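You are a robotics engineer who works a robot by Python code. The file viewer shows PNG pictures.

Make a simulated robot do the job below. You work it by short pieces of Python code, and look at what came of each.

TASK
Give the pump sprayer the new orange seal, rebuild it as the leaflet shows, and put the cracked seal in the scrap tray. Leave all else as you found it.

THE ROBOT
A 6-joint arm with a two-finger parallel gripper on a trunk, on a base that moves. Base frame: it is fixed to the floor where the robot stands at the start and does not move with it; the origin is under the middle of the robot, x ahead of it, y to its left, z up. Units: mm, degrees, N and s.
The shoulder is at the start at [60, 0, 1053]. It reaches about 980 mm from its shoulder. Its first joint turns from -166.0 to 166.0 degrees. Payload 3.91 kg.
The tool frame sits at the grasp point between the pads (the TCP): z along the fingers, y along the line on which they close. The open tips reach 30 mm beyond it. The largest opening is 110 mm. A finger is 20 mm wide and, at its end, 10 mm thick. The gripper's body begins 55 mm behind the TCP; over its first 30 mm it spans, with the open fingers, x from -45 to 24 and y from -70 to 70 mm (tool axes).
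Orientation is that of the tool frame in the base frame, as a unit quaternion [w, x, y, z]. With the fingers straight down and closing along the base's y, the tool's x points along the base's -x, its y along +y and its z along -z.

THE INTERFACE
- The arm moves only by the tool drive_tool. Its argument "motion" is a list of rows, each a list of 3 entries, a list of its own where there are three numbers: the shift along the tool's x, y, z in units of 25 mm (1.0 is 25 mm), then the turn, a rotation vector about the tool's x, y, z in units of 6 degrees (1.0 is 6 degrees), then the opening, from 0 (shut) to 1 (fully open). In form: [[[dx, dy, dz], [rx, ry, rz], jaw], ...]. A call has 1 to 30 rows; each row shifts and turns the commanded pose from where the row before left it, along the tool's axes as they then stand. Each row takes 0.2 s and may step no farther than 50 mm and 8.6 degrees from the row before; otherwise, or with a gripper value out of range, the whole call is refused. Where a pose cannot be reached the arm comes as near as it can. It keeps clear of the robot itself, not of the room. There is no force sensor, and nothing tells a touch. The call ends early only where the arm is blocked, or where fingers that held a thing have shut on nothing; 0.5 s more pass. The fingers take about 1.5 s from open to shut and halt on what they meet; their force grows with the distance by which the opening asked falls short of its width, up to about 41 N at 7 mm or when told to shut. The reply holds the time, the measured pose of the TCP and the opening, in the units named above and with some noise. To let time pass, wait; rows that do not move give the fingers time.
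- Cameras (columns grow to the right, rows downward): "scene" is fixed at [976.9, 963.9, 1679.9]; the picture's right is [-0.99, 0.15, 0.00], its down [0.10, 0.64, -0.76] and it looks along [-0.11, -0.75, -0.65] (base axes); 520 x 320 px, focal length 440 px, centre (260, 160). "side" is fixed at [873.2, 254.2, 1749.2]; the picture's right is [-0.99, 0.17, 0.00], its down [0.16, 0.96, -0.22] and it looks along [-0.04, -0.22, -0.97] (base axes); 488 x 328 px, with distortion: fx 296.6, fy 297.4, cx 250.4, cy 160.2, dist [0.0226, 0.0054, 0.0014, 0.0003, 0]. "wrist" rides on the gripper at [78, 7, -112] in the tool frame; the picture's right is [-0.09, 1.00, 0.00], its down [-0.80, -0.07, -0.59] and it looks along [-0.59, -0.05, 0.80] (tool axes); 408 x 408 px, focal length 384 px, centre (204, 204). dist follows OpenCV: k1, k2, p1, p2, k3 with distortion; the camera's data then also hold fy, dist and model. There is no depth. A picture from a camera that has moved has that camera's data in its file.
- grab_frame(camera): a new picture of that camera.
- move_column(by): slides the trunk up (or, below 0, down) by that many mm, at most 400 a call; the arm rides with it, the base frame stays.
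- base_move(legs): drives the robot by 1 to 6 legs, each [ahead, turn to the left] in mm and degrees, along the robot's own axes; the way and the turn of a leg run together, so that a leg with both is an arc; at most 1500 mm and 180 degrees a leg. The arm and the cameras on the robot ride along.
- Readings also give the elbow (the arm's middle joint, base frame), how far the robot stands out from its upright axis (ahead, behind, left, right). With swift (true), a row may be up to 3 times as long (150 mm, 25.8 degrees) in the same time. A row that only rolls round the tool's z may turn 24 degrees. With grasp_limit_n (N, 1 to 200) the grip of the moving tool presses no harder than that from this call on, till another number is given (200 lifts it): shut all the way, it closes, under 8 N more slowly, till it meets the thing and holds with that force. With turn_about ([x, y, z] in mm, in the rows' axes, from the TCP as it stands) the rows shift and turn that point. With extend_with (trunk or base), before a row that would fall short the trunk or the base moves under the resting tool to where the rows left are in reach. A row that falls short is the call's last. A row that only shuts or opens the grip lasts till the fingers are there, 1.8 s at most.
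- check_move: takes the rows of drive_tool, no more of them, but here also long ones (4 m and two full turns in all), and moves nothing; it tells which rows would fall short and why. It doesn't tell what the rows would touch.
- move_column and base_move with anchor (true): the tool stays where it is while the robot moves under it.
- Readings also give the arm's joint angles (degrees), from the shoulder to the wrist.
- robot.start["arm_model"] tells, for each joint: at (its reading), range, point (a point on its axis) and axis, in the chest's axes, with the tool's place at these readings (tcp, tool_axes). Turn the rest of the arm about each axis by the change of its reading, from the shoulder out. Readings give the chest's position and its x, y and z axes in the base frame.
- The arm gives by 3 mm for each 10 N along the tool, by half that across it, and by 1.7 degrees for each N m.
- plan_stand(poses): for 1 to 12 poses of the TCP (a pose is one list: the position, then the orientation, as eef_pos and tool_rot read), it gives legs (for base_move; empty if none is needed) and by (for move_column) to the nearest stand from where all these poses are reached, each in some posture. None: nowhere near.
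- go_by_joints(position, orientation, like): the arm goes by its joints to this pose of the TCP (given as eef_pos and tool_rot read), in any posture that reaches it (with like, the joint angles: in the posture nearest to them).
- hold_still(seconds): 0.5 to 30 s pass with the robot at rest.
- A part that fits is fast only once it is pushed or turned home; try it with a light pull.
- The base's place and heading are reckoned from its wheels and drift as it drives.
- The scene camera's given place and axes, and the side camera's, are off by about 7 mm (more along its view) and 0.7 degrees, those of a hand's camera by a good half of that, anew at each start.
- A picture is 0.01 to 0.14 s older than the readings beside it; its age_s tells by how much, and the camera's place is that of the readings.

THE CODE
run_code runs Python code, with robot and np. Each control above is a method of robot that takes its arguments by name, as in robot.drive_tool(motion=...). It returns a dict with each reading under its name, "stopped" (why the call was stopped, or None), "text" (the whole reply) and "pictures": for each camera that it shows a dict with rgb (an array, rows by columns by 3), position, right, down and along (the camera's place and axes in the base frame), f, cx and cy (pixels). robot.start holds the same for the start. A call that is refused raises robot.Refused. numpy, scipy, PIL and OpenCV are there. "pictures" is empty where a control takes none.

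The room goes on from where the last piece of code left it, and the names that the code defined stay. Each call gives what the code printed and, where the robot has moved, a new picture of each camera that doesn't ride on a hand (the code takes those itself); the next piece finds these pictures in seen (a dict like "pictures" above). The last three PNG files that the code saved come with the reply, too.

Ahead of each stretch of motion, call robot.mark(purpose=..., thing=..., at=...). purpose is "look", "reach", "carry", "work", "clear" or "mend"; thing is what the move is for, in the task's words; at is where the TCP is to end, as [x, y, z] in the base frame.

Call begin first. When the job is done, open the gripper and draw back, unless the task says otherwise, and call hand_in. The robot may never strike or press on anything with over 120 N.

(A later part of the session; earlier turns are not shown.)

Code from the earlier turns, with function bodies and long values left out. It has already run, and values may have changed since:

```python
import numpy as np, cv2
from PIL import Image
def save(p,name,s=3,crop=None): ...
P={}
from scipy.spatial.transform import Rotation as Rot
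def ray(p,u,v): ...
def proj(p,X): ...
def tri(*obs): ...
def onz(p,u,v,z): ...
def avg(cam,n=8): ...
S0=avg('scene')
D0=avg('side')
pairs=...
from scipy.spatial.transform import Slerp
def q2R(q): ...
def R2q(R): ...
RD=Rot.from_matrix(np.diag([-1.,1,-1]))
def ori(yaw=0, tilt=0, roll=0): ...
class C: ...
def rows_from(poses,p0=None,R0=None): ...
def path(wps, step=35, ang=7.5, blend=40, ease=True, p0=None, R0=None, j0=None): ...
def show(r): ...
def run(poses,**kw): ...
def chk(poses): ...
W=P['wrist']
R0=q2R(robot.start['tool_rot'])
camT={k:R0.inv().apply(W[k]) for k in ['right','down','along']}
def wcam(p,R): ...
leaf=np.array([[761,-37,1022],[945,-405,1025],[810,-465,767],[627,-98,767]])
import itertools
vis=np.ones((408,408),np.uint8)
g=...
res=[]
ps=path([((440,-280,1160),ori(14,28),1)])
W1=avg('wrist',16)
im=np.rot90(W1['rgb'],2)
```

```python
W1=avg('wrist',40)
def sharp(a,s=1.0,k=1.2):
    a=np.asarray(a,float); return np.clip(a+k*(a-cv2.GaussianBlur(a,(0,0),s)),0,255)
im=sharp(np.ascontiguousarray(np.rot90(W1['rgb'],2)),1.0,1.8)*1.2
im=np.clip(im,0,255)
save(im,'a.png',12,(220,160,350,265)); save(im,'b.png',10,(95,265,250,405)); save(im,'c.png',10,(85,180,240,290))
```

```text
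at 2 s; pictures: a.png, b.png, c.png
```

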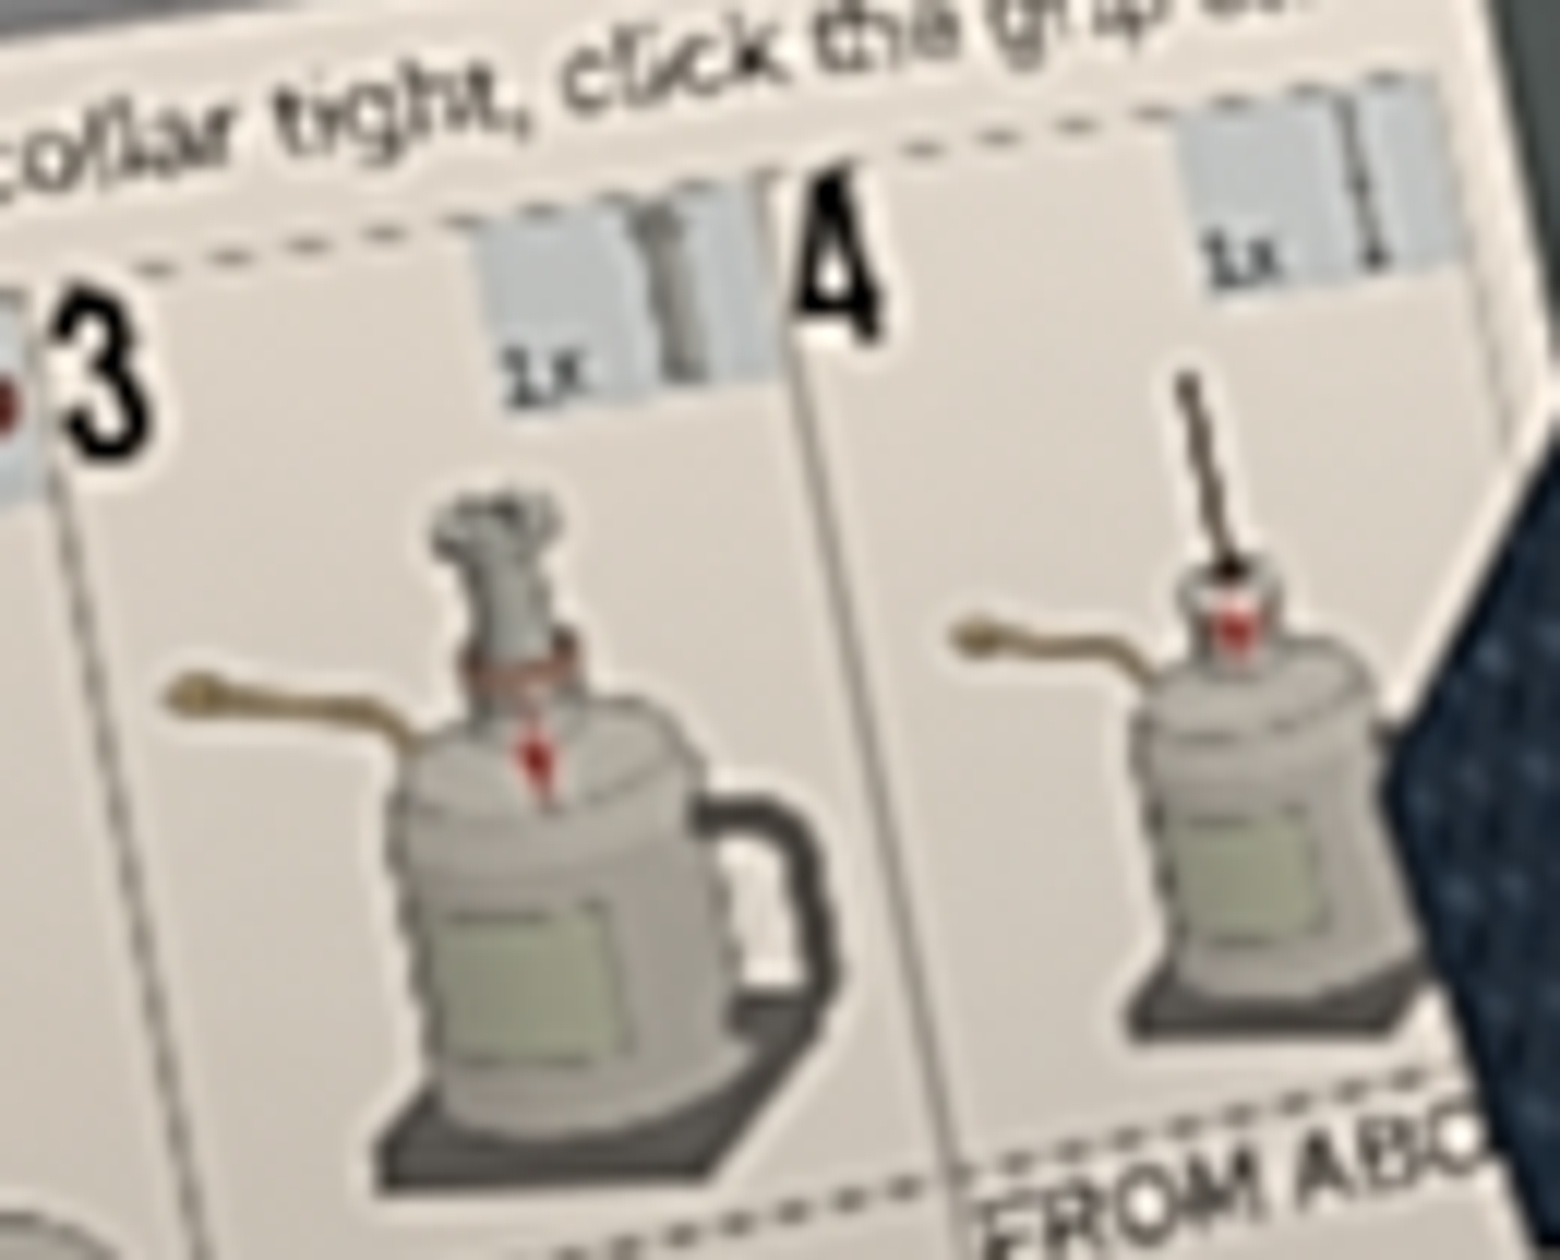

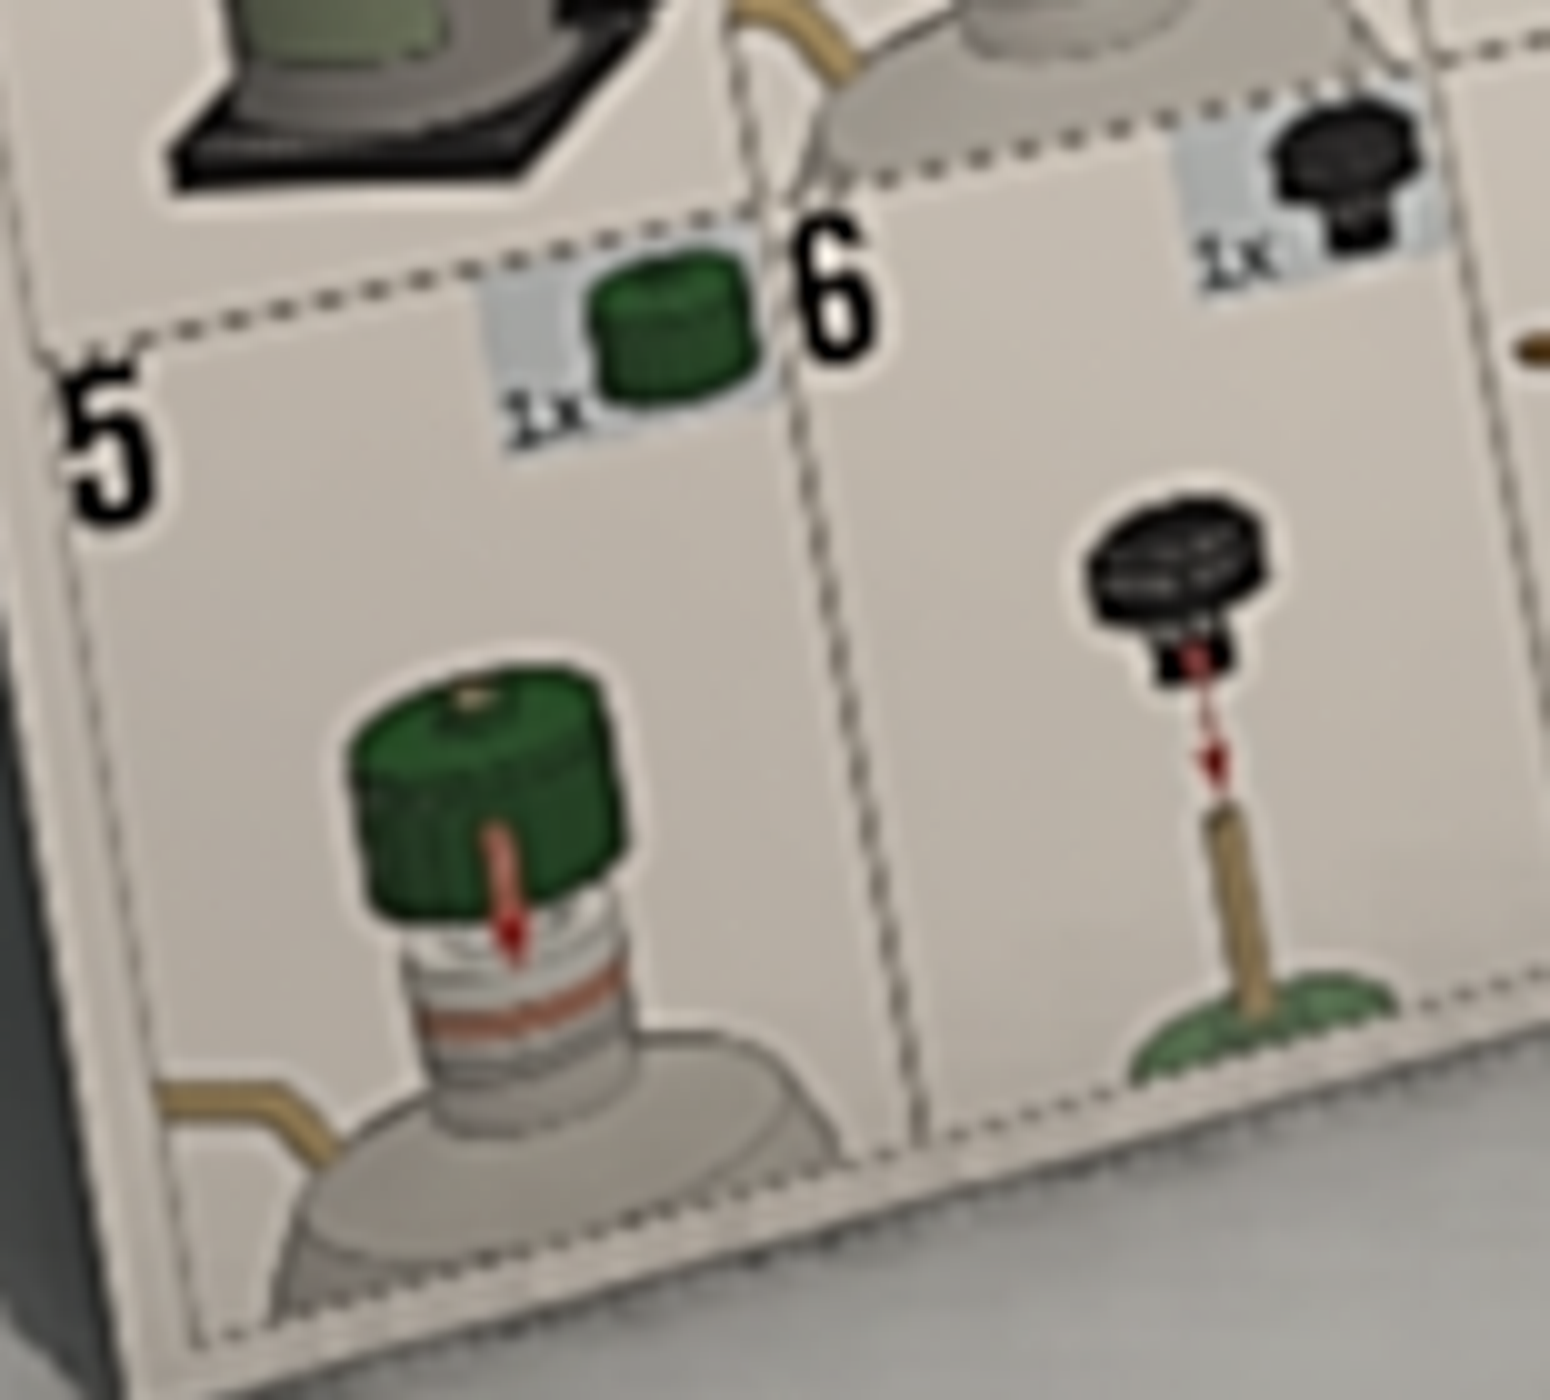

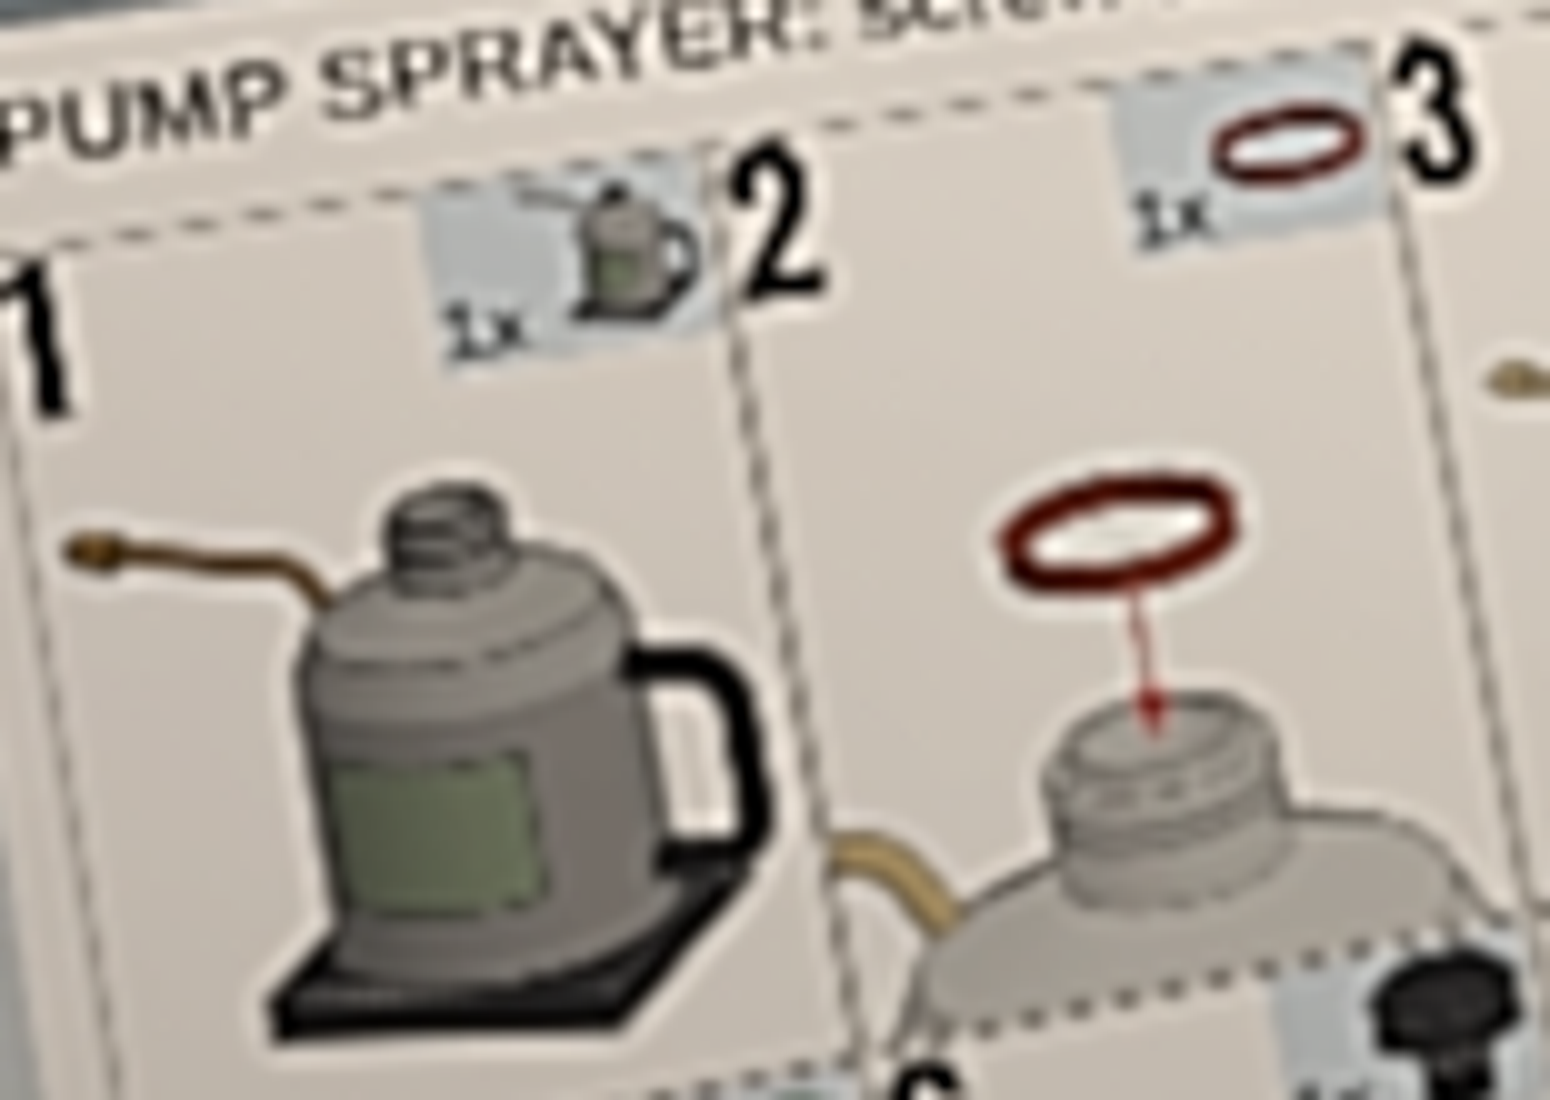

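```python
from scipy.optimize import least_squares
print(C.last['text'])
def adj(p,x):
    # x: shift (3, base), rotvec deg (3, base)
    q=dict(p); R=Rot.from_rotvec(x[3:6],degrees=True)
    q['position']=np.array(p['position'])+x[:3]
    for k in ['right','down','along']: q[k]=R.apply(p[k])
    return q
def w180(u,v,s=4): return (408-u/s,408-v/s)
obs=[]
for k,(a,b) in pairs.items():
    if k in('leafTopFar',): 
        obs.append((k,'S',a[0]/3,a[1]/3)); continue
    obs+= [(k,'S',a[0]/3,a[1]/3),(k,'D',b[0]/3,b[1]/3)]
obs+=[('leafTopNear','W',*w180(289,739)),('leafTopFar','W',*w180(1364,586)),('leafbot','W',*w180(434,1627))]
# finger tips at start
known={'tipL':np.array([473,-149.3+60,890]),'tipR':np.array([473,-149.3-60,890])}
print(proj(S0,list(known.values()))*3,proj(D0,list(known.values()))*3)
save(S0,'a.png',12,(350,60,410,130)); save(np.clip(D0['rgb']*1.8,0,255),'b.png',12,(335,30,400,105))
for z in (150,250,350):
    print(z,[onz(D0,u/3,v/3,z) for u,v in [(1028,425),(1065,570),(1052,400),(1095,560),(1120,607),(1200,335),(1250,585),(1378,510)]])
print(tri((S0,1243/3,680/3),(D0,1100/3,385/3)),tri((S0,1345/3,868/3),(D0,1152/3,555/3)))
```

```text
t: 2.3
eef_pos: [440.2, -279.9, 1160.2]
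tool_rot: [0.24, -0.116, 0.963, 0.031]
width: 109.8
joint angles: [46.6, 3.6, 0.0, 109.2, 29.6, 56.5, -74.7]
elbow: [103.8, -45.2, 1449.2]
joints allow a turn about the tool's z of: [240.0, -90.0]
trunk travel left (down, up): [-478.0, 132.0]
robot x, y, heading: [1.2, -1.8, 0.0]
stands out: [478.0, 260.0, 263.0, 362.0]
chest position: [0.6, 1.1, 1053.2]
chest axes: [[1.0, 0.0, 0.0], [0.0, 1.0, 0.0], [0.0, 0.0, 1.0]]
[[1111.77377804  355.78545948]
 [1075.06017116  293.21397747]] [[1076.33417965  284.79348279]
 [1048.93405697  181.80600257]]
150 [array([ 285.5, -126.2,  150. ]), array([283.9, 148.3, 150. ]), array([ 229.9, -166.2,  150. ]), array([226.6, 139.5, 150. ]), array([204.3, 228. , 150. ]), array([ -76.5, -245.5,  150. ]), array([-32.1, 227.3, 150. ]), array([-295.7,  133.4,  150. ])]
250 [array([ 322.3, -102.4,  250. ]), array([320.8, 154.9, 250. ]), array([ 270.1, -139.9,  250. ]), array([267. , 146.7, 250. ]), array([246.1, 229.6, 250. ]), array([ -17.2, -214.3,  250. ]), array([ 24.5, 229. , 250. ]), array([-222.6,  141. ,  250. ])]
350 [array([359. , -78.6, 350. ]), array([357.6, 161.5, 350. ]), array([ 310.4, -113.6,  350. ]), array([307.4, 153.9, 350. ]), array([287.9, 231.3, 350. ]), array([  42.2, -183. ,  350. ]), array([ 81.2, 230.6, 350. ]), array([-149.5,  148.5,  350. ])]
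(array([ 167.7, -149.4,  256.8]), [14.8, 14.8]) (array([163.4, 156.3, 258. ]), [10.2, 10.2])
at 2 s; pictures: a.png, b.png
```

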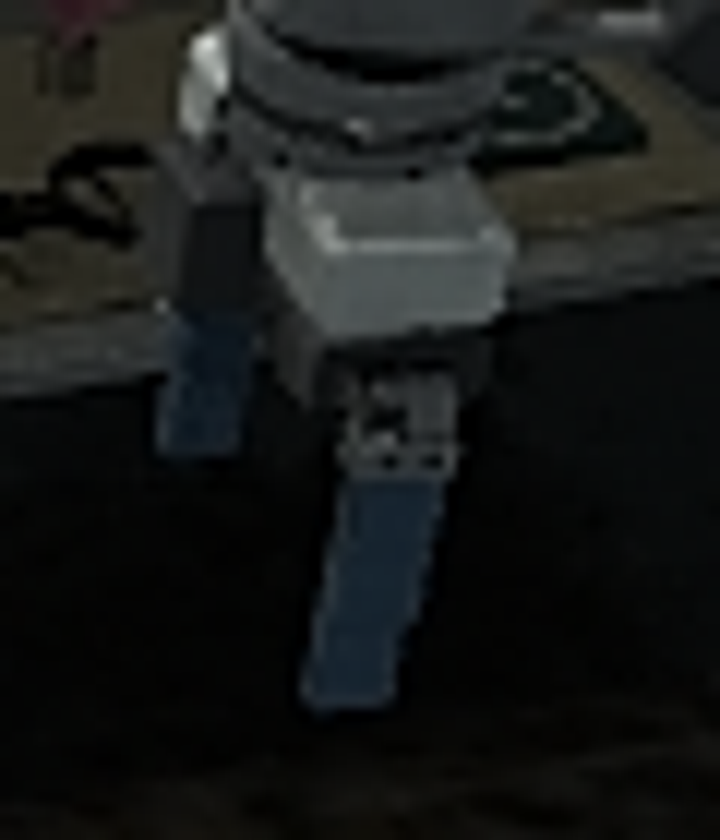

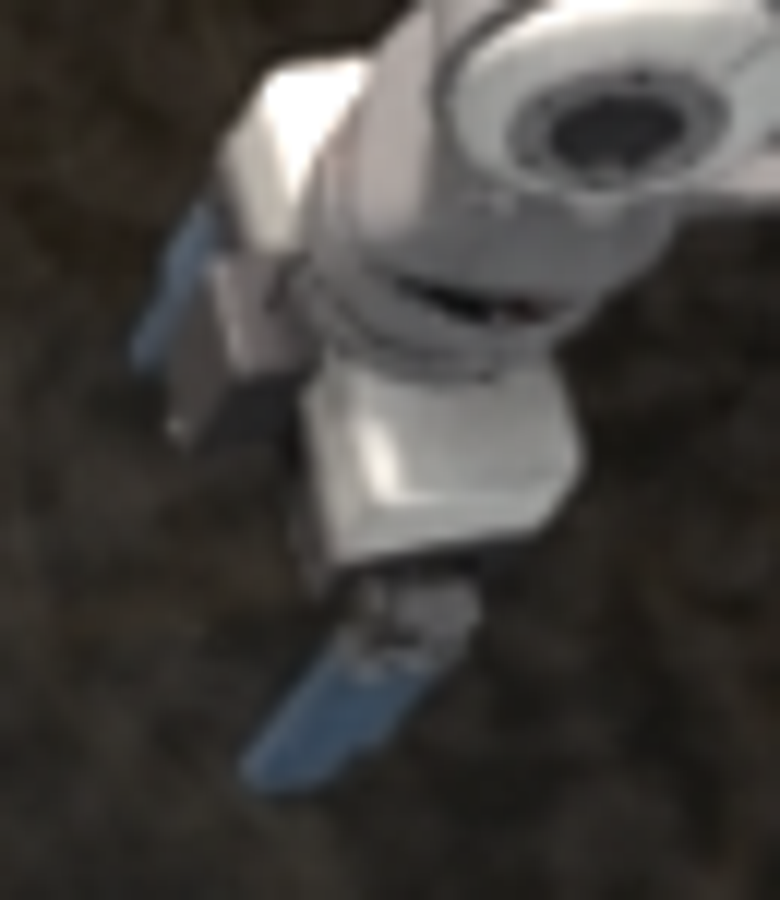

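```python
obs+=[('tipL','S',379.1,119.0),('tipR','S',366.5,97.7),('tipL','D',357.9,95.3)]
def BA(obs,cams,known,sig):
    names=sorted({o[0] for o in obs}-set(known)); cn=list(cams)
    X0=[tri(*[(cams[c],u,v) for k,c,u,v in obs if k==n])[0] for n in names]
    def un(x):
        cs={c:adj(cams[c],x[6*i:6*i+6]) for i,c in enumerate(cn)}
        pts=dict(known); pts.update({n:x[6*len(cn)+3*i:6*len(cn)+3*i+3] for i,n in enumerate(names)}); return cs,pts
    def f(x):
        cs,pts=un(x); r=[]
        for k,c,u,v in obs: r+=list((proj(cs[c],pts[k])[0]-[u,v])/0.6)
        for i,c in enumerate(cn): r+=list(x[6*i:6*i+3]/sig[c][0])+list(x[6*i+3:6*i+6]/sig[c][1])
        return np.array(r)
    s=least_squares(f,np.r_[np.zeros(6*len(cn)),np.ravel(X0)],loss='soft_l1')
    print(s.x[:6*len(cn)].reshape(-1,6).round(2),s.cost); return un(s.x)
cs,pts=BA(obs,{'S':S0,'D':D0,'W':W1},known,{'S':(6,.6),'D':(6,.6),'W':(3,.35)})
for k,v in pts.items(): print(k,v.round(1))
AM=robot.start['arm_model']
def fk(J,chest=np.array([0.7,1.1,1053.2]),hd=0):
    R=Rot.identity(); t=np.zeros(3); P_=[]
    for i in range(7):
        a=np.array(AM['axis'][i]); p=np.array(AM['point'][i]); P_.append(R.apply(p)+t)
        if np.linalg.norm(a)<.5: continue
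        r=Rot.from_rotvec(a*np.radians(J[i]-AM['at'][i])); t=t+R.apply(p-r.apply(p)); R=R*r
    H=Rot.from_euler('z',hd,degrees=True)
    return H.apply(R.apply(AM['tcp'])+t)+chest,H*R*RD,H.apply(np.array(P_))+chest
def ik(p,R,chest,hd=0,J0=[0,25,0,100,0,50,0]):
    def f(x):
        J=np.r_[x[:2],0,x[2:]]; a,b,_=fk(J,chest,hd); return np.r_[a-p,(b*R.inv()).as_rotvec(degrees=True)*5]
    s=least_squares(f,np.array(J0,float)[[0,1,3,4,5,6]]); J=np.r_[s.x[:2],0,s.x[2:]]
    return J.round(1),round(s.cost,1),fk(J,chest,hd)[2][[3,5]].round().tolist()
for ch in [(240,0,1153),(260,0,1153)]:
    ch=np.array(ch,float); print(ch)
    for p,R in [((740,116,1150),ori()),((740,116,950),ori()),((778,416,900),ori(30)),((778,416,1080),ori(30)),((606,300,790),ori(30)),((1090,-175,805),ori(-13,20)),((1090,-175,805),ori(-13,28)),((1000,-60,1080),ori(-13,10))]:
        print(p,ik(np.array(p),R,ch))
```

```text
[[ 3.43 -0.33  0.61 -0.13 -0.57  0.66]
 [-2.47  2.43  2.28 -0.26 -0.13 -0.23]
 [ 3.37 -0.25 -2.76  0.06  0.13 -0.1 ]] 6.480549080309823
tipL [473.  -89.3 890. ]
tipR [ 473.  -209.3  890. ]
disc [ 948.7 -161.9  767.8]
fixA [833.6  51.6 782.8]
fixC [660.2 184.1 786.6]
fixD [809.1 200.3 779.3]
knob [ 744.6  113.7 1012.8]
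leafTopFar [ 947.  -415.9 1022.6]
leafTopNear [ 770.3  -40.3 1023.7]
leafbaseA [ 989.  -406.4  754.2]
leafbaseB [804.1 -26.4 755.4]
leafbot [ 636.7 -103.7  764.8]
nozzle [725.8 248.8 917.9]
plateA [845.1 286.1 764.1]
plateB [758.5 274.7 767.5]
plateC [732.6 451.  763.3]
plateD [818.6 461.6 767. ]
red [1017.6   18.1  764.6]
ring [617.1 297.5 775.6]
st1 [796.1 323.5 801.2]
st2 [782.8 412.3 802.9]
tablecorner [526.7 444.2 762.3]
trayA [1186.7 -275.8  779.4]
trayB [1079.1 -278.8  788.3]
trayC [1056.5 -133.9  798. ]
trayD [1163.6 -125.3  789.3]
yellow [1119.8 -455.6  760.3]
[ 240.    0. 1153.]
(740, 116, 1150) (array([-14.8,  13.3,   0. , 111.2,  -0. ,  55.5,  14.8]), np.float64(0.0), [[425.0, 33.0, 1534.0], [740.0, 116.0, 1355.0]])
(740, 116, 950) (array([-14.8,  33.4,   0. , 119.3,  -0. ,  27.3,  14.8]), np.float64(0.0), [[543.0, 64.0, 1466.0], [740.0, 116.0, 1155.0]])
(778, 416, 900) (array([-41. ,  55.7,   0. ,  80.8,  -0. ,  43.5,  11. ]), np.float64(0.0), [[565.0, 231.0, 1347.0], [778.0, 416.0, 1105.0]])
(778, 416, 1080) (array([-41. ,  41.1,   0. ,  77.7,  -0. ,  61.2,  11. ]), np.float64(0.0), [[520.0, 191.0, 1430.0], [778.0, 416.0, 1285.0]])
(606, 300, 790) (array([-44.4,  54. ,   0. , 118.9,   0. ,   7. ,  14.4]), np.float64(0.0), [[547.0, 242.0, 1358.0], [606.0, 300.0, 995.0]])
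(1090, -175, 805) (array([12.4, 84.5,  0. , 36.2, -0.3, 39.3,  0.8]), np.float64(0.0), [[692.0, -87.0, 1154.0], [1022.0, -159.0, 998.0]])
(1090, -175, 805) (array([12.4, 79.7,  0. , 48.9, -0.7, 23.4,  1.2]), np.float64(0.0), [[691.0, -86.0, 1187.0], [996.0, -153.0, 986.0]])
(1000, -60, 1080) (array([ 4.5, 46.3,  0. , 68.3, -1.8, 55.4,  9.4]), np.float64(0.0), [[614.0, -25.0, 1402.0], [965.0, -52.0, 1282.0]])
[ 260.    0. 1153.]
(740, 116, 1150) (array([-15.4,  10.9,   0. , 114.6,  -0. ,  54.5,  15.4]), np.float64(0.0), [[428.0, 30.0, 1539.0], [740.0, 116.0, 1355.0]])
(740, 116, 950) (array([-15.4,  31.8,   0. , 122.8,  -0. ,  25.4,  15.4]), np.float64(0.0), [[554.0, 65.0, 1473.0], [740.0, 116.0, 1155.0]])
(778, 416, 900) (array([-42.2,  54. ,   0. ,  84.6,  -0. ,  41.4,  12.2]), np.float64(0.0), [[576.0, 232.0, 1358.0], [778.0, 416.0, 1105.0]])
(778, 416, 1080) (array([-42.2,  39. ,   0. ,  81.6,  -0. ,  59.5,  12.2]), np.float64(0.0), [[528.0, 189.0, 1440.0], [778.0, 416.0, 1285.0]])
(606, 300, 790) (array([-46.4,  53.6,   0. , 121.4,   0. ,   5.1,  16.3]), np.float64(0.0), [[557.0, 249.0, 1360.0], [606.0, 300.0, 995.0]])
(1090, -175, 805) (array([12.8, 79.6,  0. , 47. , -0.1, 33.4,  0.3]), np.float64(0.0), [[710.0, -89.0, 1188.0], [1022.0, -159.0, 998.0]])
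(1090, -175, 805) (array([12.8, 76.3,  0. , 56.8, -0.3, 18.9,  0.5]), np.float64(0.0), [[708.0, -88.0, 1211.0], [996.0, -153.0, 986.0]])
(1000, -60, 1080) (array([ 4.6, 43.3,  0. , 74.1, -1.8, 52.7,  9.4]), np.float64(0.0), [[621.0, -24.0, 1419.0], [965.0, -52.0, 1282.0]])
at 2 s; pictures: none, as the robot has not moved
```

```python
edge=np.r_[np.linspace(pts['leafTopNear'],pts['leafTopFar'],60),np.linspace(pts['leafTopNear'],pts['leafbot'],30)]
def segd(a,b,Q):
    a=np.array(a);b=np.array(b);t=np.clip((Q-a)@(b-a)/((b-a)@(b-a)),0,1); return np.linalg.norm(Q-a-t[:,None]*(b-a),axis=1).min()
for col in (0,70,120):
    ch=np.array([255,0,1053.+col])
    print(col,'ring',ik(np.array([617,297,798]),ori(30),ch)[0])
    for yw,t in [(-13,14),(-13,20),(-13,28),(-45,20),(-45,28),(-60,28)]:
        J,c,(e,w)=ik(np.array([1103,-183,805]),ori(yw,t,yw+10),ch); print('  ',yw,t,J,c,round(segd(e,w,edge)),round(segd(ch+[60,0,0],e,edge)))
```

```text
0 ring [-44.5  38.1   0.  124.4  -0.   17.5  14.5]
   -13 14 [13.1 78.4  0.  31.9  0.  55.7 -3.1] 0.0 44 109
   -13 20 [13.1 72.9  0.  44.6  0.  42.5 -3.1] 0.0 61 141
   -13 28 [13.1 68.6  0.  55.8  0.1 27.6 -3.1] 0.0 63 168
   -45 20 [ 10.2  75.9   0.   38.1 -14.7  50.3   7.6] 0.0 57 115
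   -45 28 [  9.1  71.8   0.   48.9 -26.   39.   18.4] 0.0 69 138
   -60 28 [  7.7  76.    0.   39.8 -29.   50.   18.5] 0.0 58 109
70 ring [-44.5  48.3   0.  122.    0.    9.8  14.5]
   -13 14 [13.1 87.4  0.  24.1  0.  54.6 -3.1] 0.0 49 113
   -13 20 [13.1 80.5  0.  39.9  0.  39.6 -3.1] 0.0 71 152
   -13 28 [13.1 76.1  0.  51.7  0.1 24.2 -3.2] 0.0 73 180
   -45 20 [ 10.2  84.1   0.   32.1 -15.2  48.2   8.4] 0.0 66 123
   -45 28 [  9.1  79.4   0.   44.2 -27.7  36.4  20.5] 0.0 80 150
   -60 28 [  7.7  84.3   0.   33.4 -29.9  48.3  19.7] 0.0 66 117
120 ring [-44.5  55.6   0.  119.    0.    5.4  14.5]
   -13 14 [13.1 97.2  0.  11.2  0.  57.1 -3.1] 7.1 35 107
   -13 20 [13.1 87.4  0.  33.2  0.  39.4 -3.1] 0.0 72 152
   -13 28 [13.1 82.3  0.  46.7  0.1 23.  -3.2] 0.0 76 184
   -45 20 [ 10.2  93.    0.   21.1 -14.7  50.1   7.7] 0.0 58 116
   -45 28 [  9.1  86.2   0.   37.9 -28.   35.9  20.9] 0.0 82 152
   -60 28 [  7.7  93.2   0.   22.7 -29.1  49.9  18.5] 0.0 58 109
at 2 s; pictures: none, as the robot has not moved
```

```python
robot.mark(purpose='reach',thing='pump sprayer grip',at=[715,-280,1160])
r=robot.base_move(legs=[[275,0]]); print(r['text'])
```

```text
t: 4.6
eef_pos: [722.3, -278.4, 1159.9]
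tool_rot: [0.24, -0.117, 0.963, 0.032]
width: 109.8
joint angles: [46.6, 3.7, 0.0, 109.2, 29.5, 56.4, -74.6]
elbow: [387.6, -46.3, 1449.7]
trunk travel left (down, up): [-478.0, 132.0]
robot x, y, heading: [280.7, 3.7, -0.1]
stands out: [478.0, 260.0, 263.0, 362.0]
chest position: [282.2, 2.5, 1052.8]
chest axes: [[1.0, -0.0009, 0.0004], [0.0009, 1.0, 0.0], [-0.0004, 0.0, 1.0]]
at 5 s; pictures: scene, side
```

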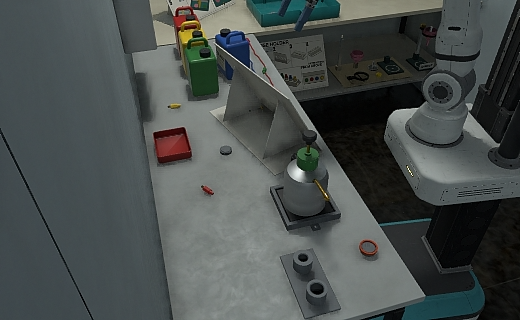

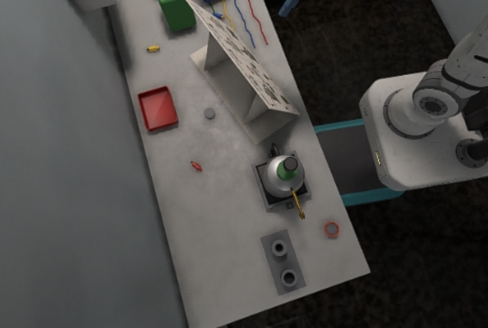

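```python
def avg(cam,n=8):
    rs=[robot.grab_frame(camera=cam) for i in range(n)]; ps=[r['pictures'][cam] for r in rs]
    p=dict(ps[-1]); p['rgb']=np.mean([q['rgb'].astype(float) for q in ps],0)
    for k in ['position','right','down','along']: p[k]=np.mean([q[k] for q in ps],0)
    if 'eef_pos' in rs[0]:
        p['tcp']=np.mean([r['eef_pos'] for r in rs],0); p['R']=Rot.concatenate([q2R(r['tool_rot']) for r in rs]).mean(); p['w']=np.mean([r['width'] for r in rs]); p['sd']=np.std([r['eef_pos'] for r in rs],0)
    return p
print(robot.grab_frame(camera='wrist')['text'])
W2=avg('wrist',12); S2=avg('scene'); D2=avg('side')
print({k:W2.get(k) for k in ['tcp','sd','position']})
save(np.rot90(W2['rgb'],2),'w.png',3)
```

```text
taken
{'tcp': None, 'sd': None, 'position': array([ 603.1, -302.2, 1220. ])}
at 5 s; pictures: w.png
```

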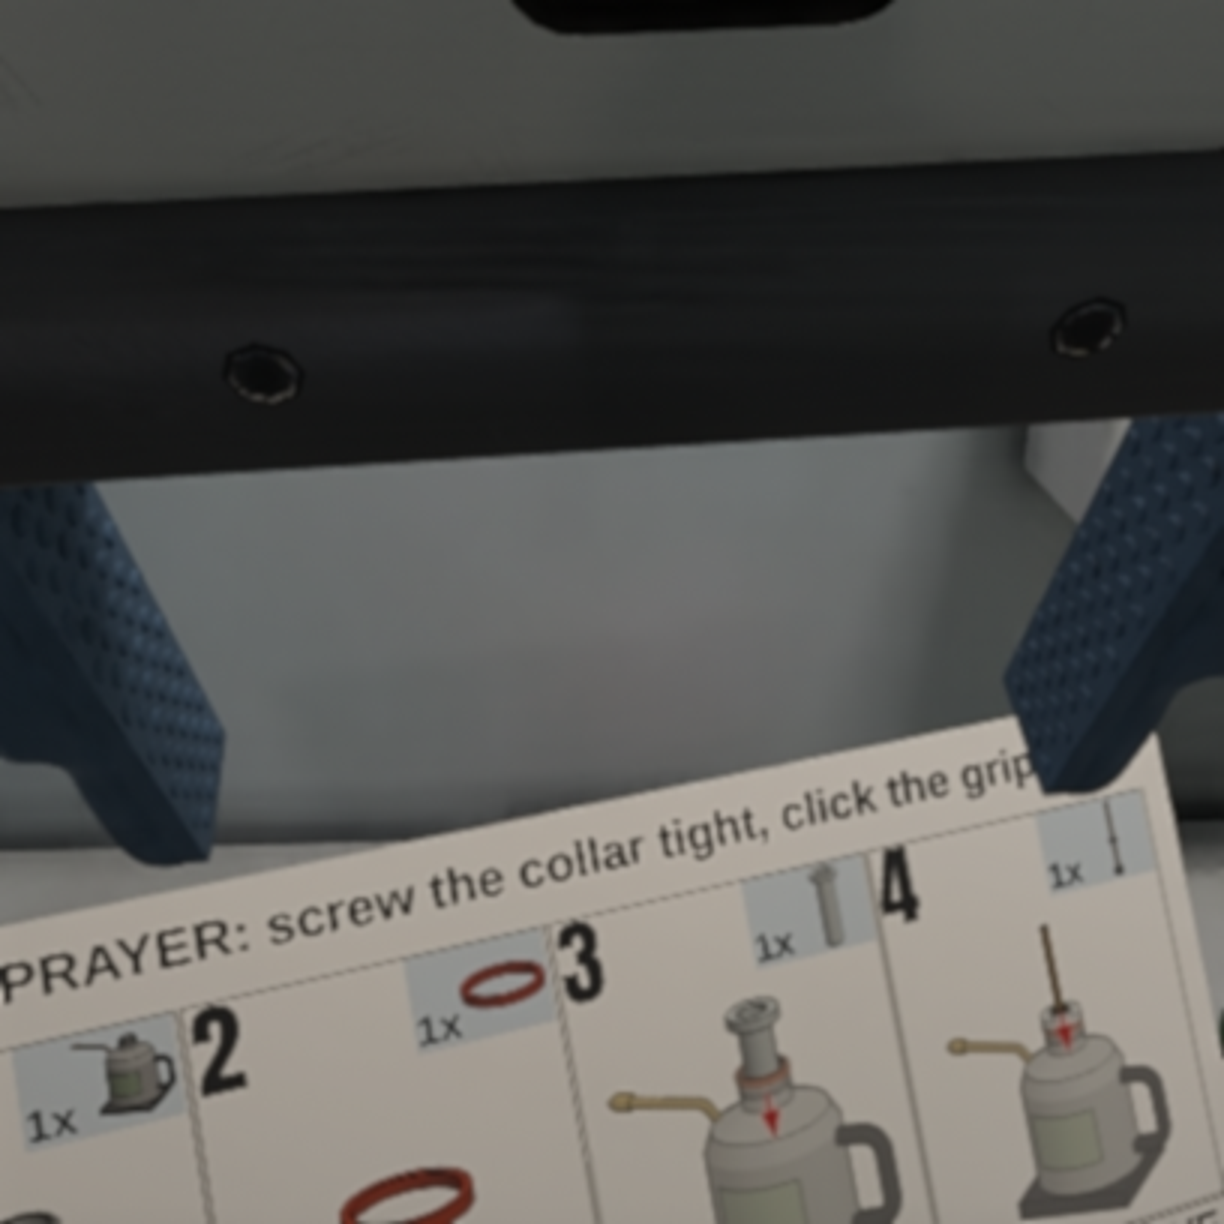

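```python
im=np.clip(sharp(np.ascontiguousarray(np.rot90(W2['rgb'],2)),1.0,1.5)*1.2,0,255)
save(im,'a.png',9,(225,255,400,380))
C.p=np.array([722.0,-278.5,1159.8]); C.R=Rot.from_euler('z',0.05,degrees=True)*C.R
W2['cp']=C.p.copy();W2['cR']=C.R
ps=path([((745,114,1105),ori(0),1)],step=42)
chk(ps)
robot.mark(purpose='reach',thing='pump sprayer grip',at=[745,114,1105])
r=run(ps)
SN={}
def snap(name,n=8):
    d={'W':avg('wrist',n),'S':avg('scene',n),'D':avg('side',n),'cp':C.p.copy(),'cR':C.R,'mp':np.array(C.last['eef_pos']),'mR':q2R(C.last['tool_rot']),'w':C.last['width']}
    SN[name]=d; return d
d=snap('k0')
save(d['W'],'w.png',4)
```

```text
11 every row is in reach
t 7.3 pos [744.6, 114.5, 1107.9] err [-0.4  0.5  2.9] rot err(base) [ 0.34 -0.11 -0.34] w 109.8 J [-15.4, 4.8, 0.0, 112.4, 0.3, 62.6, 15.5] stopped None
at 7 s; pictures: scene, side, a.png, w.png
```

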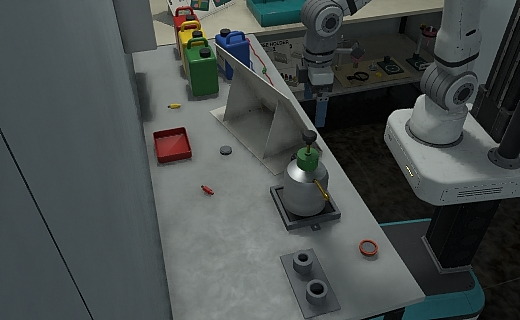

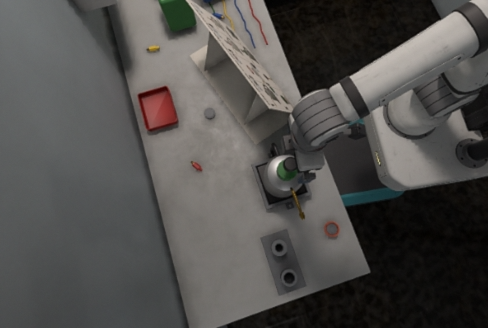

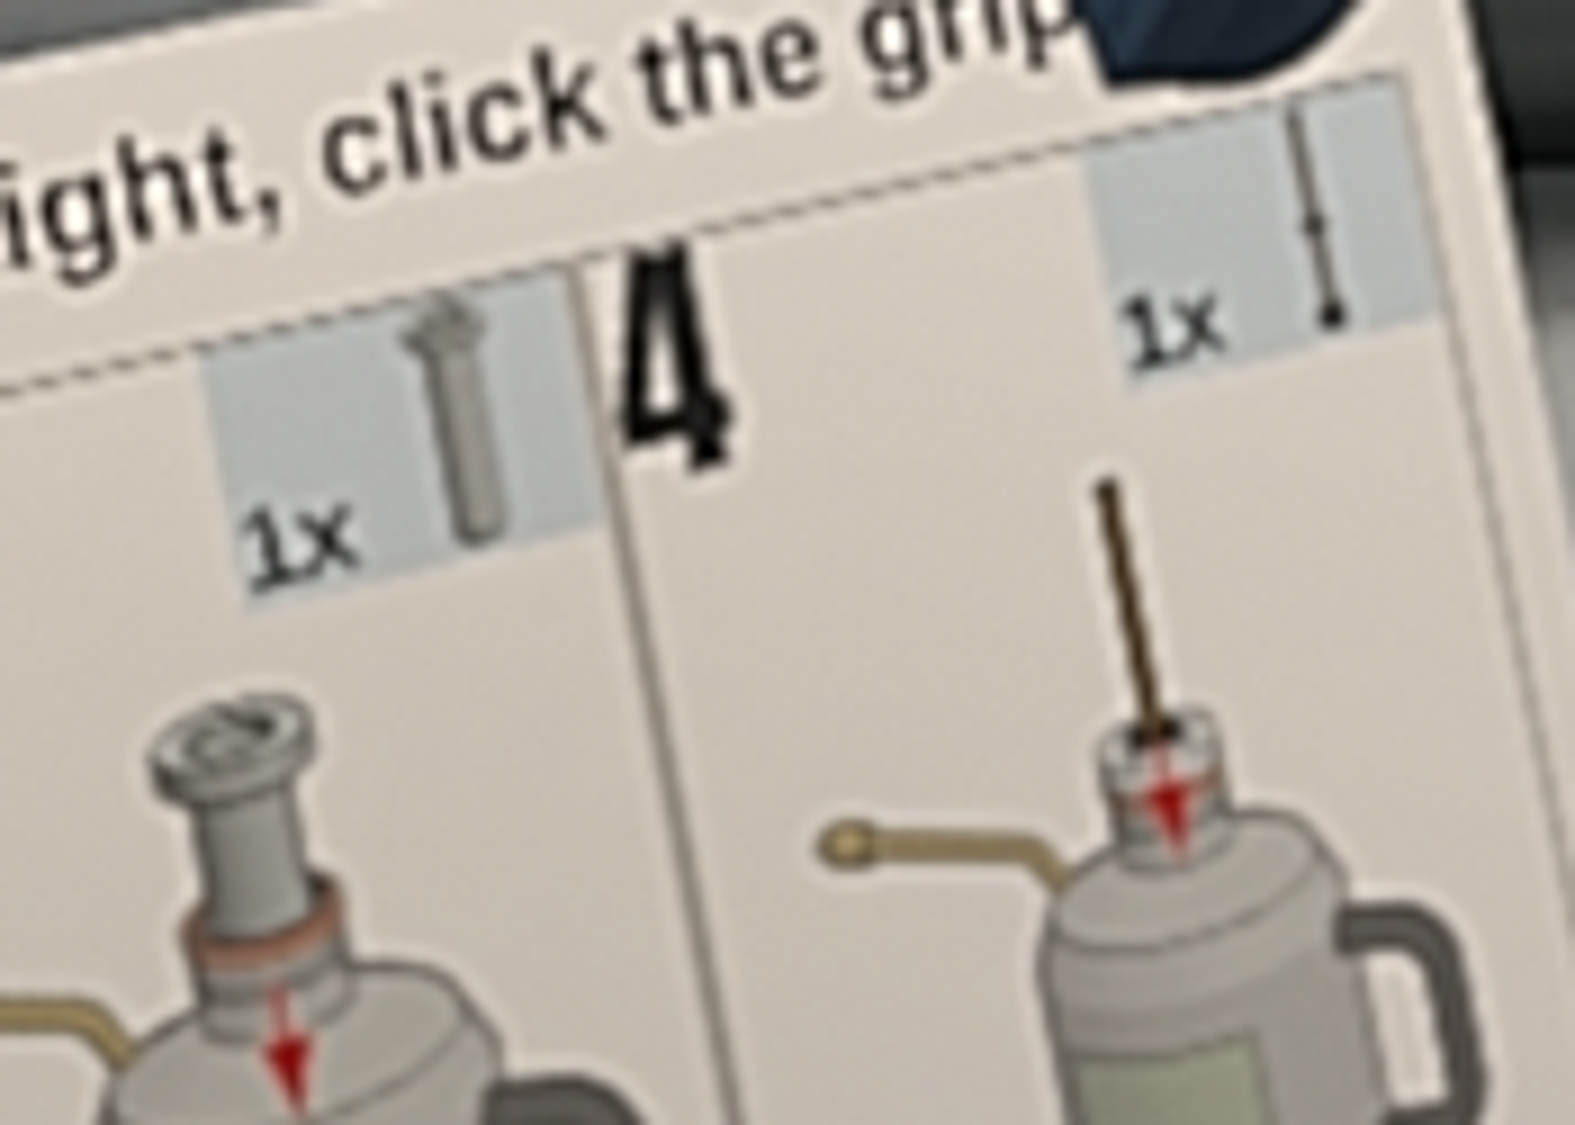

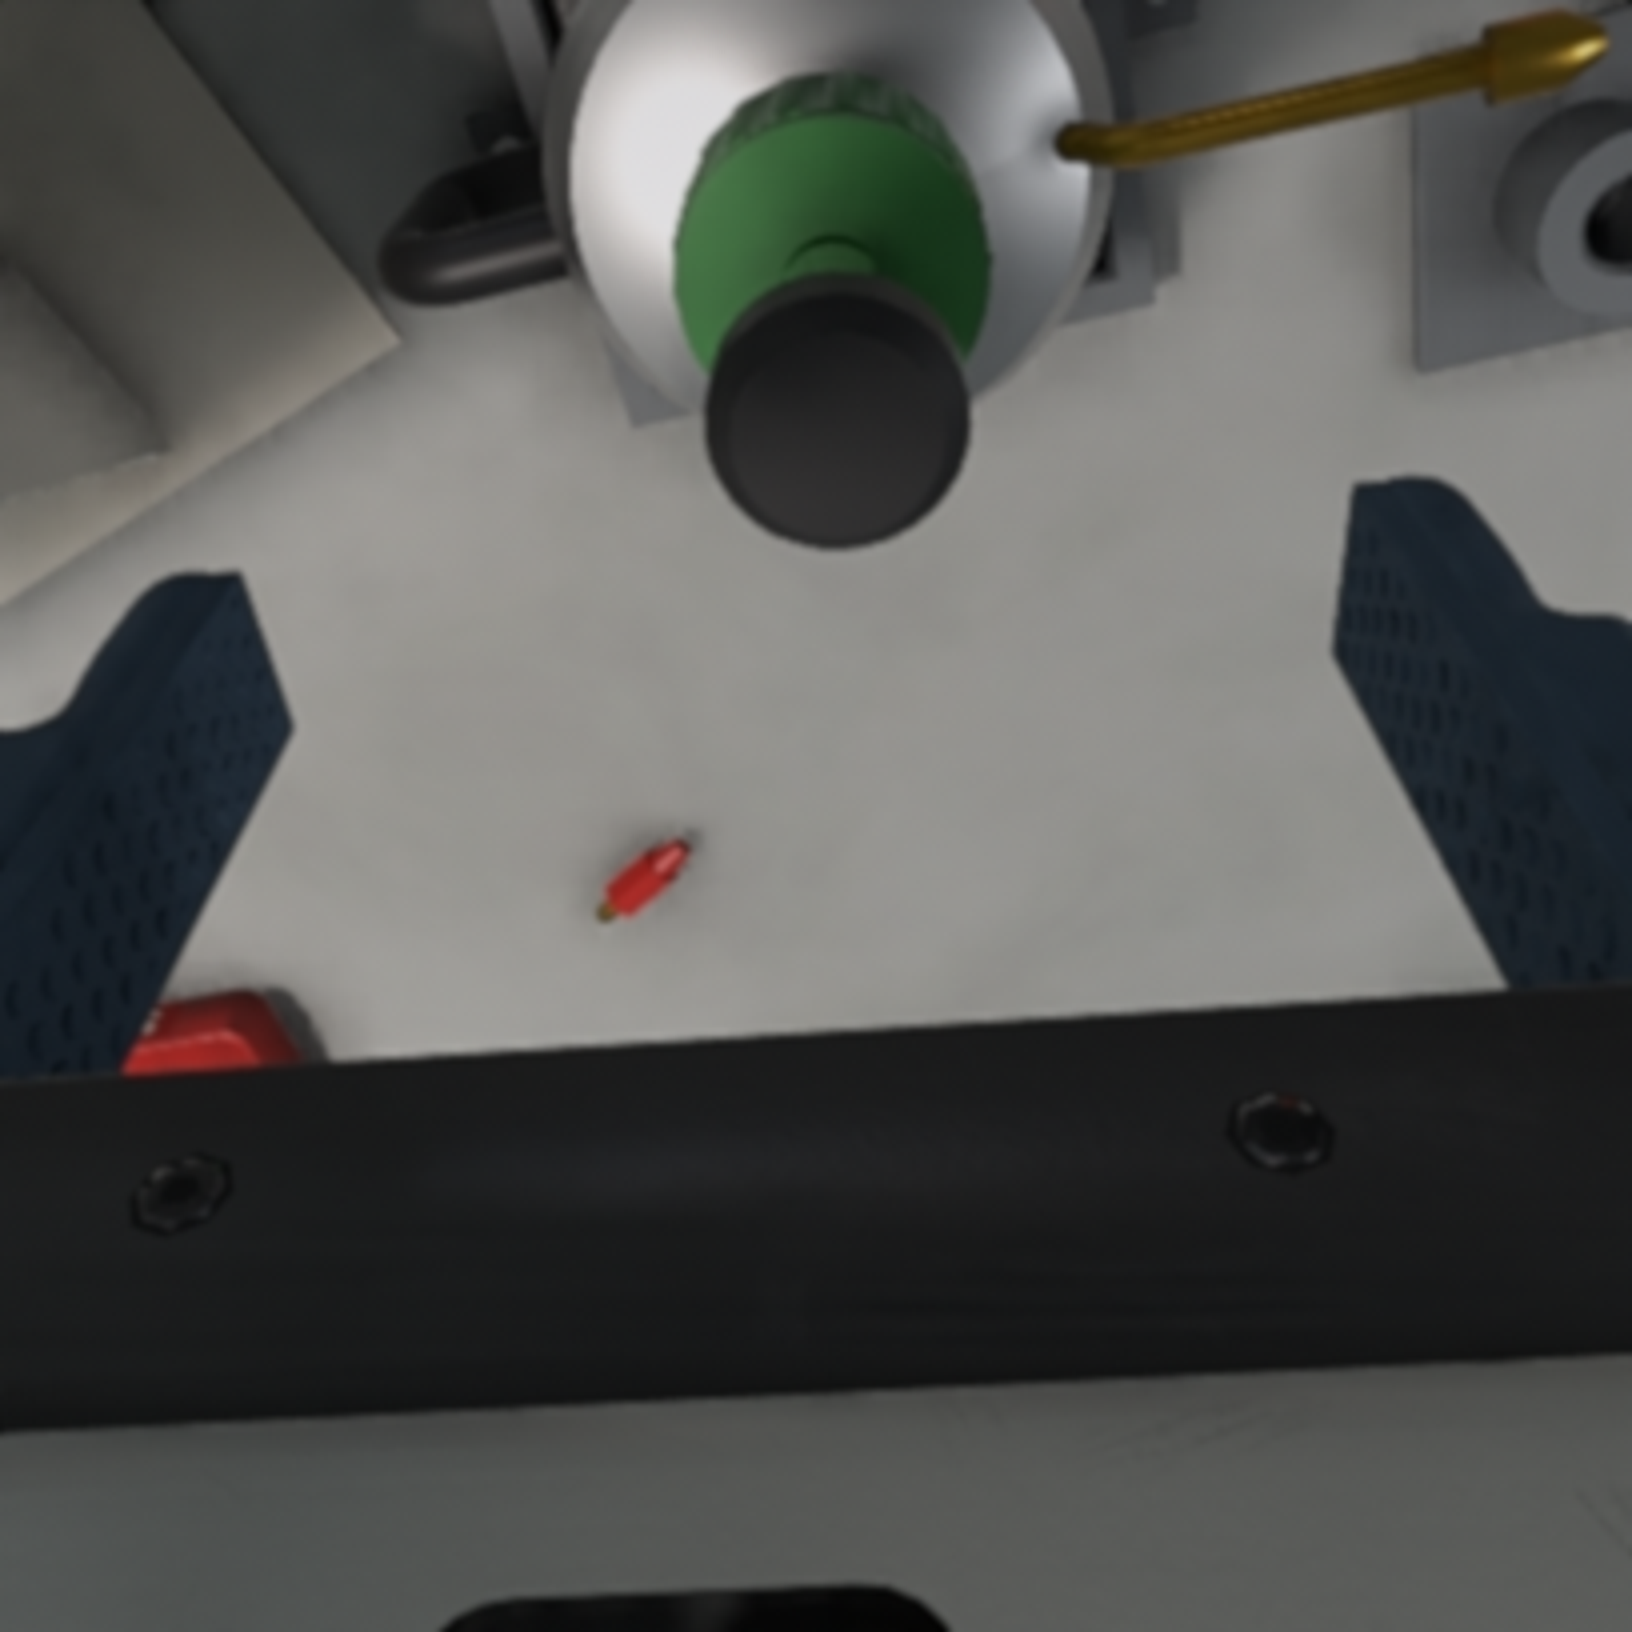

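```python
def camR(p): 
    M=np.c_[p['right'],p['down'],p['along']]; return Rot.from_matrix(M)
for W_,mp,q in [(P['wrist'],robot.start['eef_pos'],robot.start['tool_rot']),(W1,[440.2,-279.9,1160.2],[0.24,-0.116,0.963,0.031]),(W2,[722.3,-278.4,1159.9],[0.24,-0.117,0.963,0.032]),(d['W'],d['mp'],R2q(d['mR']))]:
    R=q2R(q); print(R.inv().apply(W_['position']-np.array(mp)).round(2),(R.inv()*camR(W_)).as_rotvec(degrees=True).round(2))
for W_,mp,R in [(P['wrist'],[473,-149.3,920],RD),(W1,[440,-280,1160],ori(14,28)),(W2,W2['cp'],W2['cR']),(d['W'],d['cp'],d['cR'])]:
    print('cmd',R.inv().apply(W_['position']-np.array(mp)).round(2),(R.inv()*camR(W_)).as_rotvec(degrees=True).round(2))
for i in range(3):
    p=robot.grab_frame(camera='wrist')['pictures']['wrist']; print(p['position'],p['along'],p['age_s'])
print(C.last['text'])
c0=wcam([0,0,0],Rot.identity())
F=np.array([[10,-54.9,30],[-10,-54.9,30],[10,54.9,30],[-10,54.9,30]])
print(proj(c0,F)*4)
print(fk(C.last['joint angles'],np.array(C.last['chest position']),0.05)[0])
```

```text
[  78.22    5.2  -112.24] [-27.61 -30.29  91.57]
[  78.7     4.34 -109.93] [-27.81 -30.06  91.5 ]
[  78.96    5.93 -110.08] [-27.44 -30.33  91.4 ]
[  77.31    4.8  -110.73] [-27.65 -30.17  91.34]
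cmd [  77.8    5.5 -112.1] [-27.52 -30.21  91.59]
cmd [  78.42    4.58 -109.99] [-27.84 -30.08  91.81]
cmd [  78.66    5.87 -110.  ] [-27.57 -30.26  91.71]
cmd [  77.9    5.1 -113.5] [-27.94 -30.1   91.77]
[ 667.1  119.1 1218.5] [ 0.5944 -0.0501 -0.8026] 0.045
[ 667.1  119.1 1218.5] [ 0.5944 -0.0501 -0.8026] 0.045
[ 667.1  119.1 1218.5] [ 0.5944 -0.0501 -0.8026] 0.045
t: 7.3
eef_pos: [744.6, 114.5, 1107.9]
tool_rot: [0.001, 0.003, 1.0, 0.003]
width: 109.8
joint angles: [-15.4, 4.8, 0.0, 112.4, 0.3, 62.6, 15.5]
elbow: [408.0, 25.2, 1447.4]
joints allow a turn about the tool's z of: [150.0, -180.0]
trunk travel left (down, up): [-478.0, 132.0]
robot x, y, heading: [280.7, 3.7, 0.0]
stands out: [513.0, 260.0, 263.0, 263.0]
chest position: [282.4, 2.4, 1052.8]
chest axes: [[1.0, -0.0008, 0.0002], [0.0008, 1.0, 0.0001], [-0.0002, -0.0001, 1.0]]
[[ 276.15341157  564.94369418]
 [ 330.21372357  727.5080174 ]
 [1362.28061534  475.38205058]
 [1339.56252997  650.3504845 ]]
[ 745.05730592  114.78143137 1107.84602833]
at 7 s; pictures: none, as the robot has not moved
```

```python
def grid(p,name,s,crop,gain=1.0,marks=None,gam=1.0,curves=None):
    a=np.clip(255*(np.clip(np.asarray(p['rgb'] if isinstance(p,dict) else p,float)*gain,0,255)/255)**gam,0,255).astype(np.uint8)
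    im=np.array(Image.fromarray(a).crop(crop).resize(((crop[2]-crop[0])*s,(crop[3]-crop[1])*s),Image.BICUBIC))
    if marks is not None:
        for u,v in marks: cv2.drawMarker(im,(int((u-crop[0])*s),int((v-crop[1])*s)),(255,0,255),cv2.MARKER_CROSS,14,1)
    for cu in (curves or []):
        for u,v in cu: cv2.circle(im,(int((u-crop[0])*s),int((v-crop[1])*s)),1,(255,0,255),-1)
    if name: Image.fromarray(im).save(name)
    return im
grid(d['S'],'a.png',12,(285,85,345,205),1.4); grid(d['D'],'b.png',12,(245,125,330,225),1.5)
```

```text
at 7 s; pictures: a.png, b.png
```

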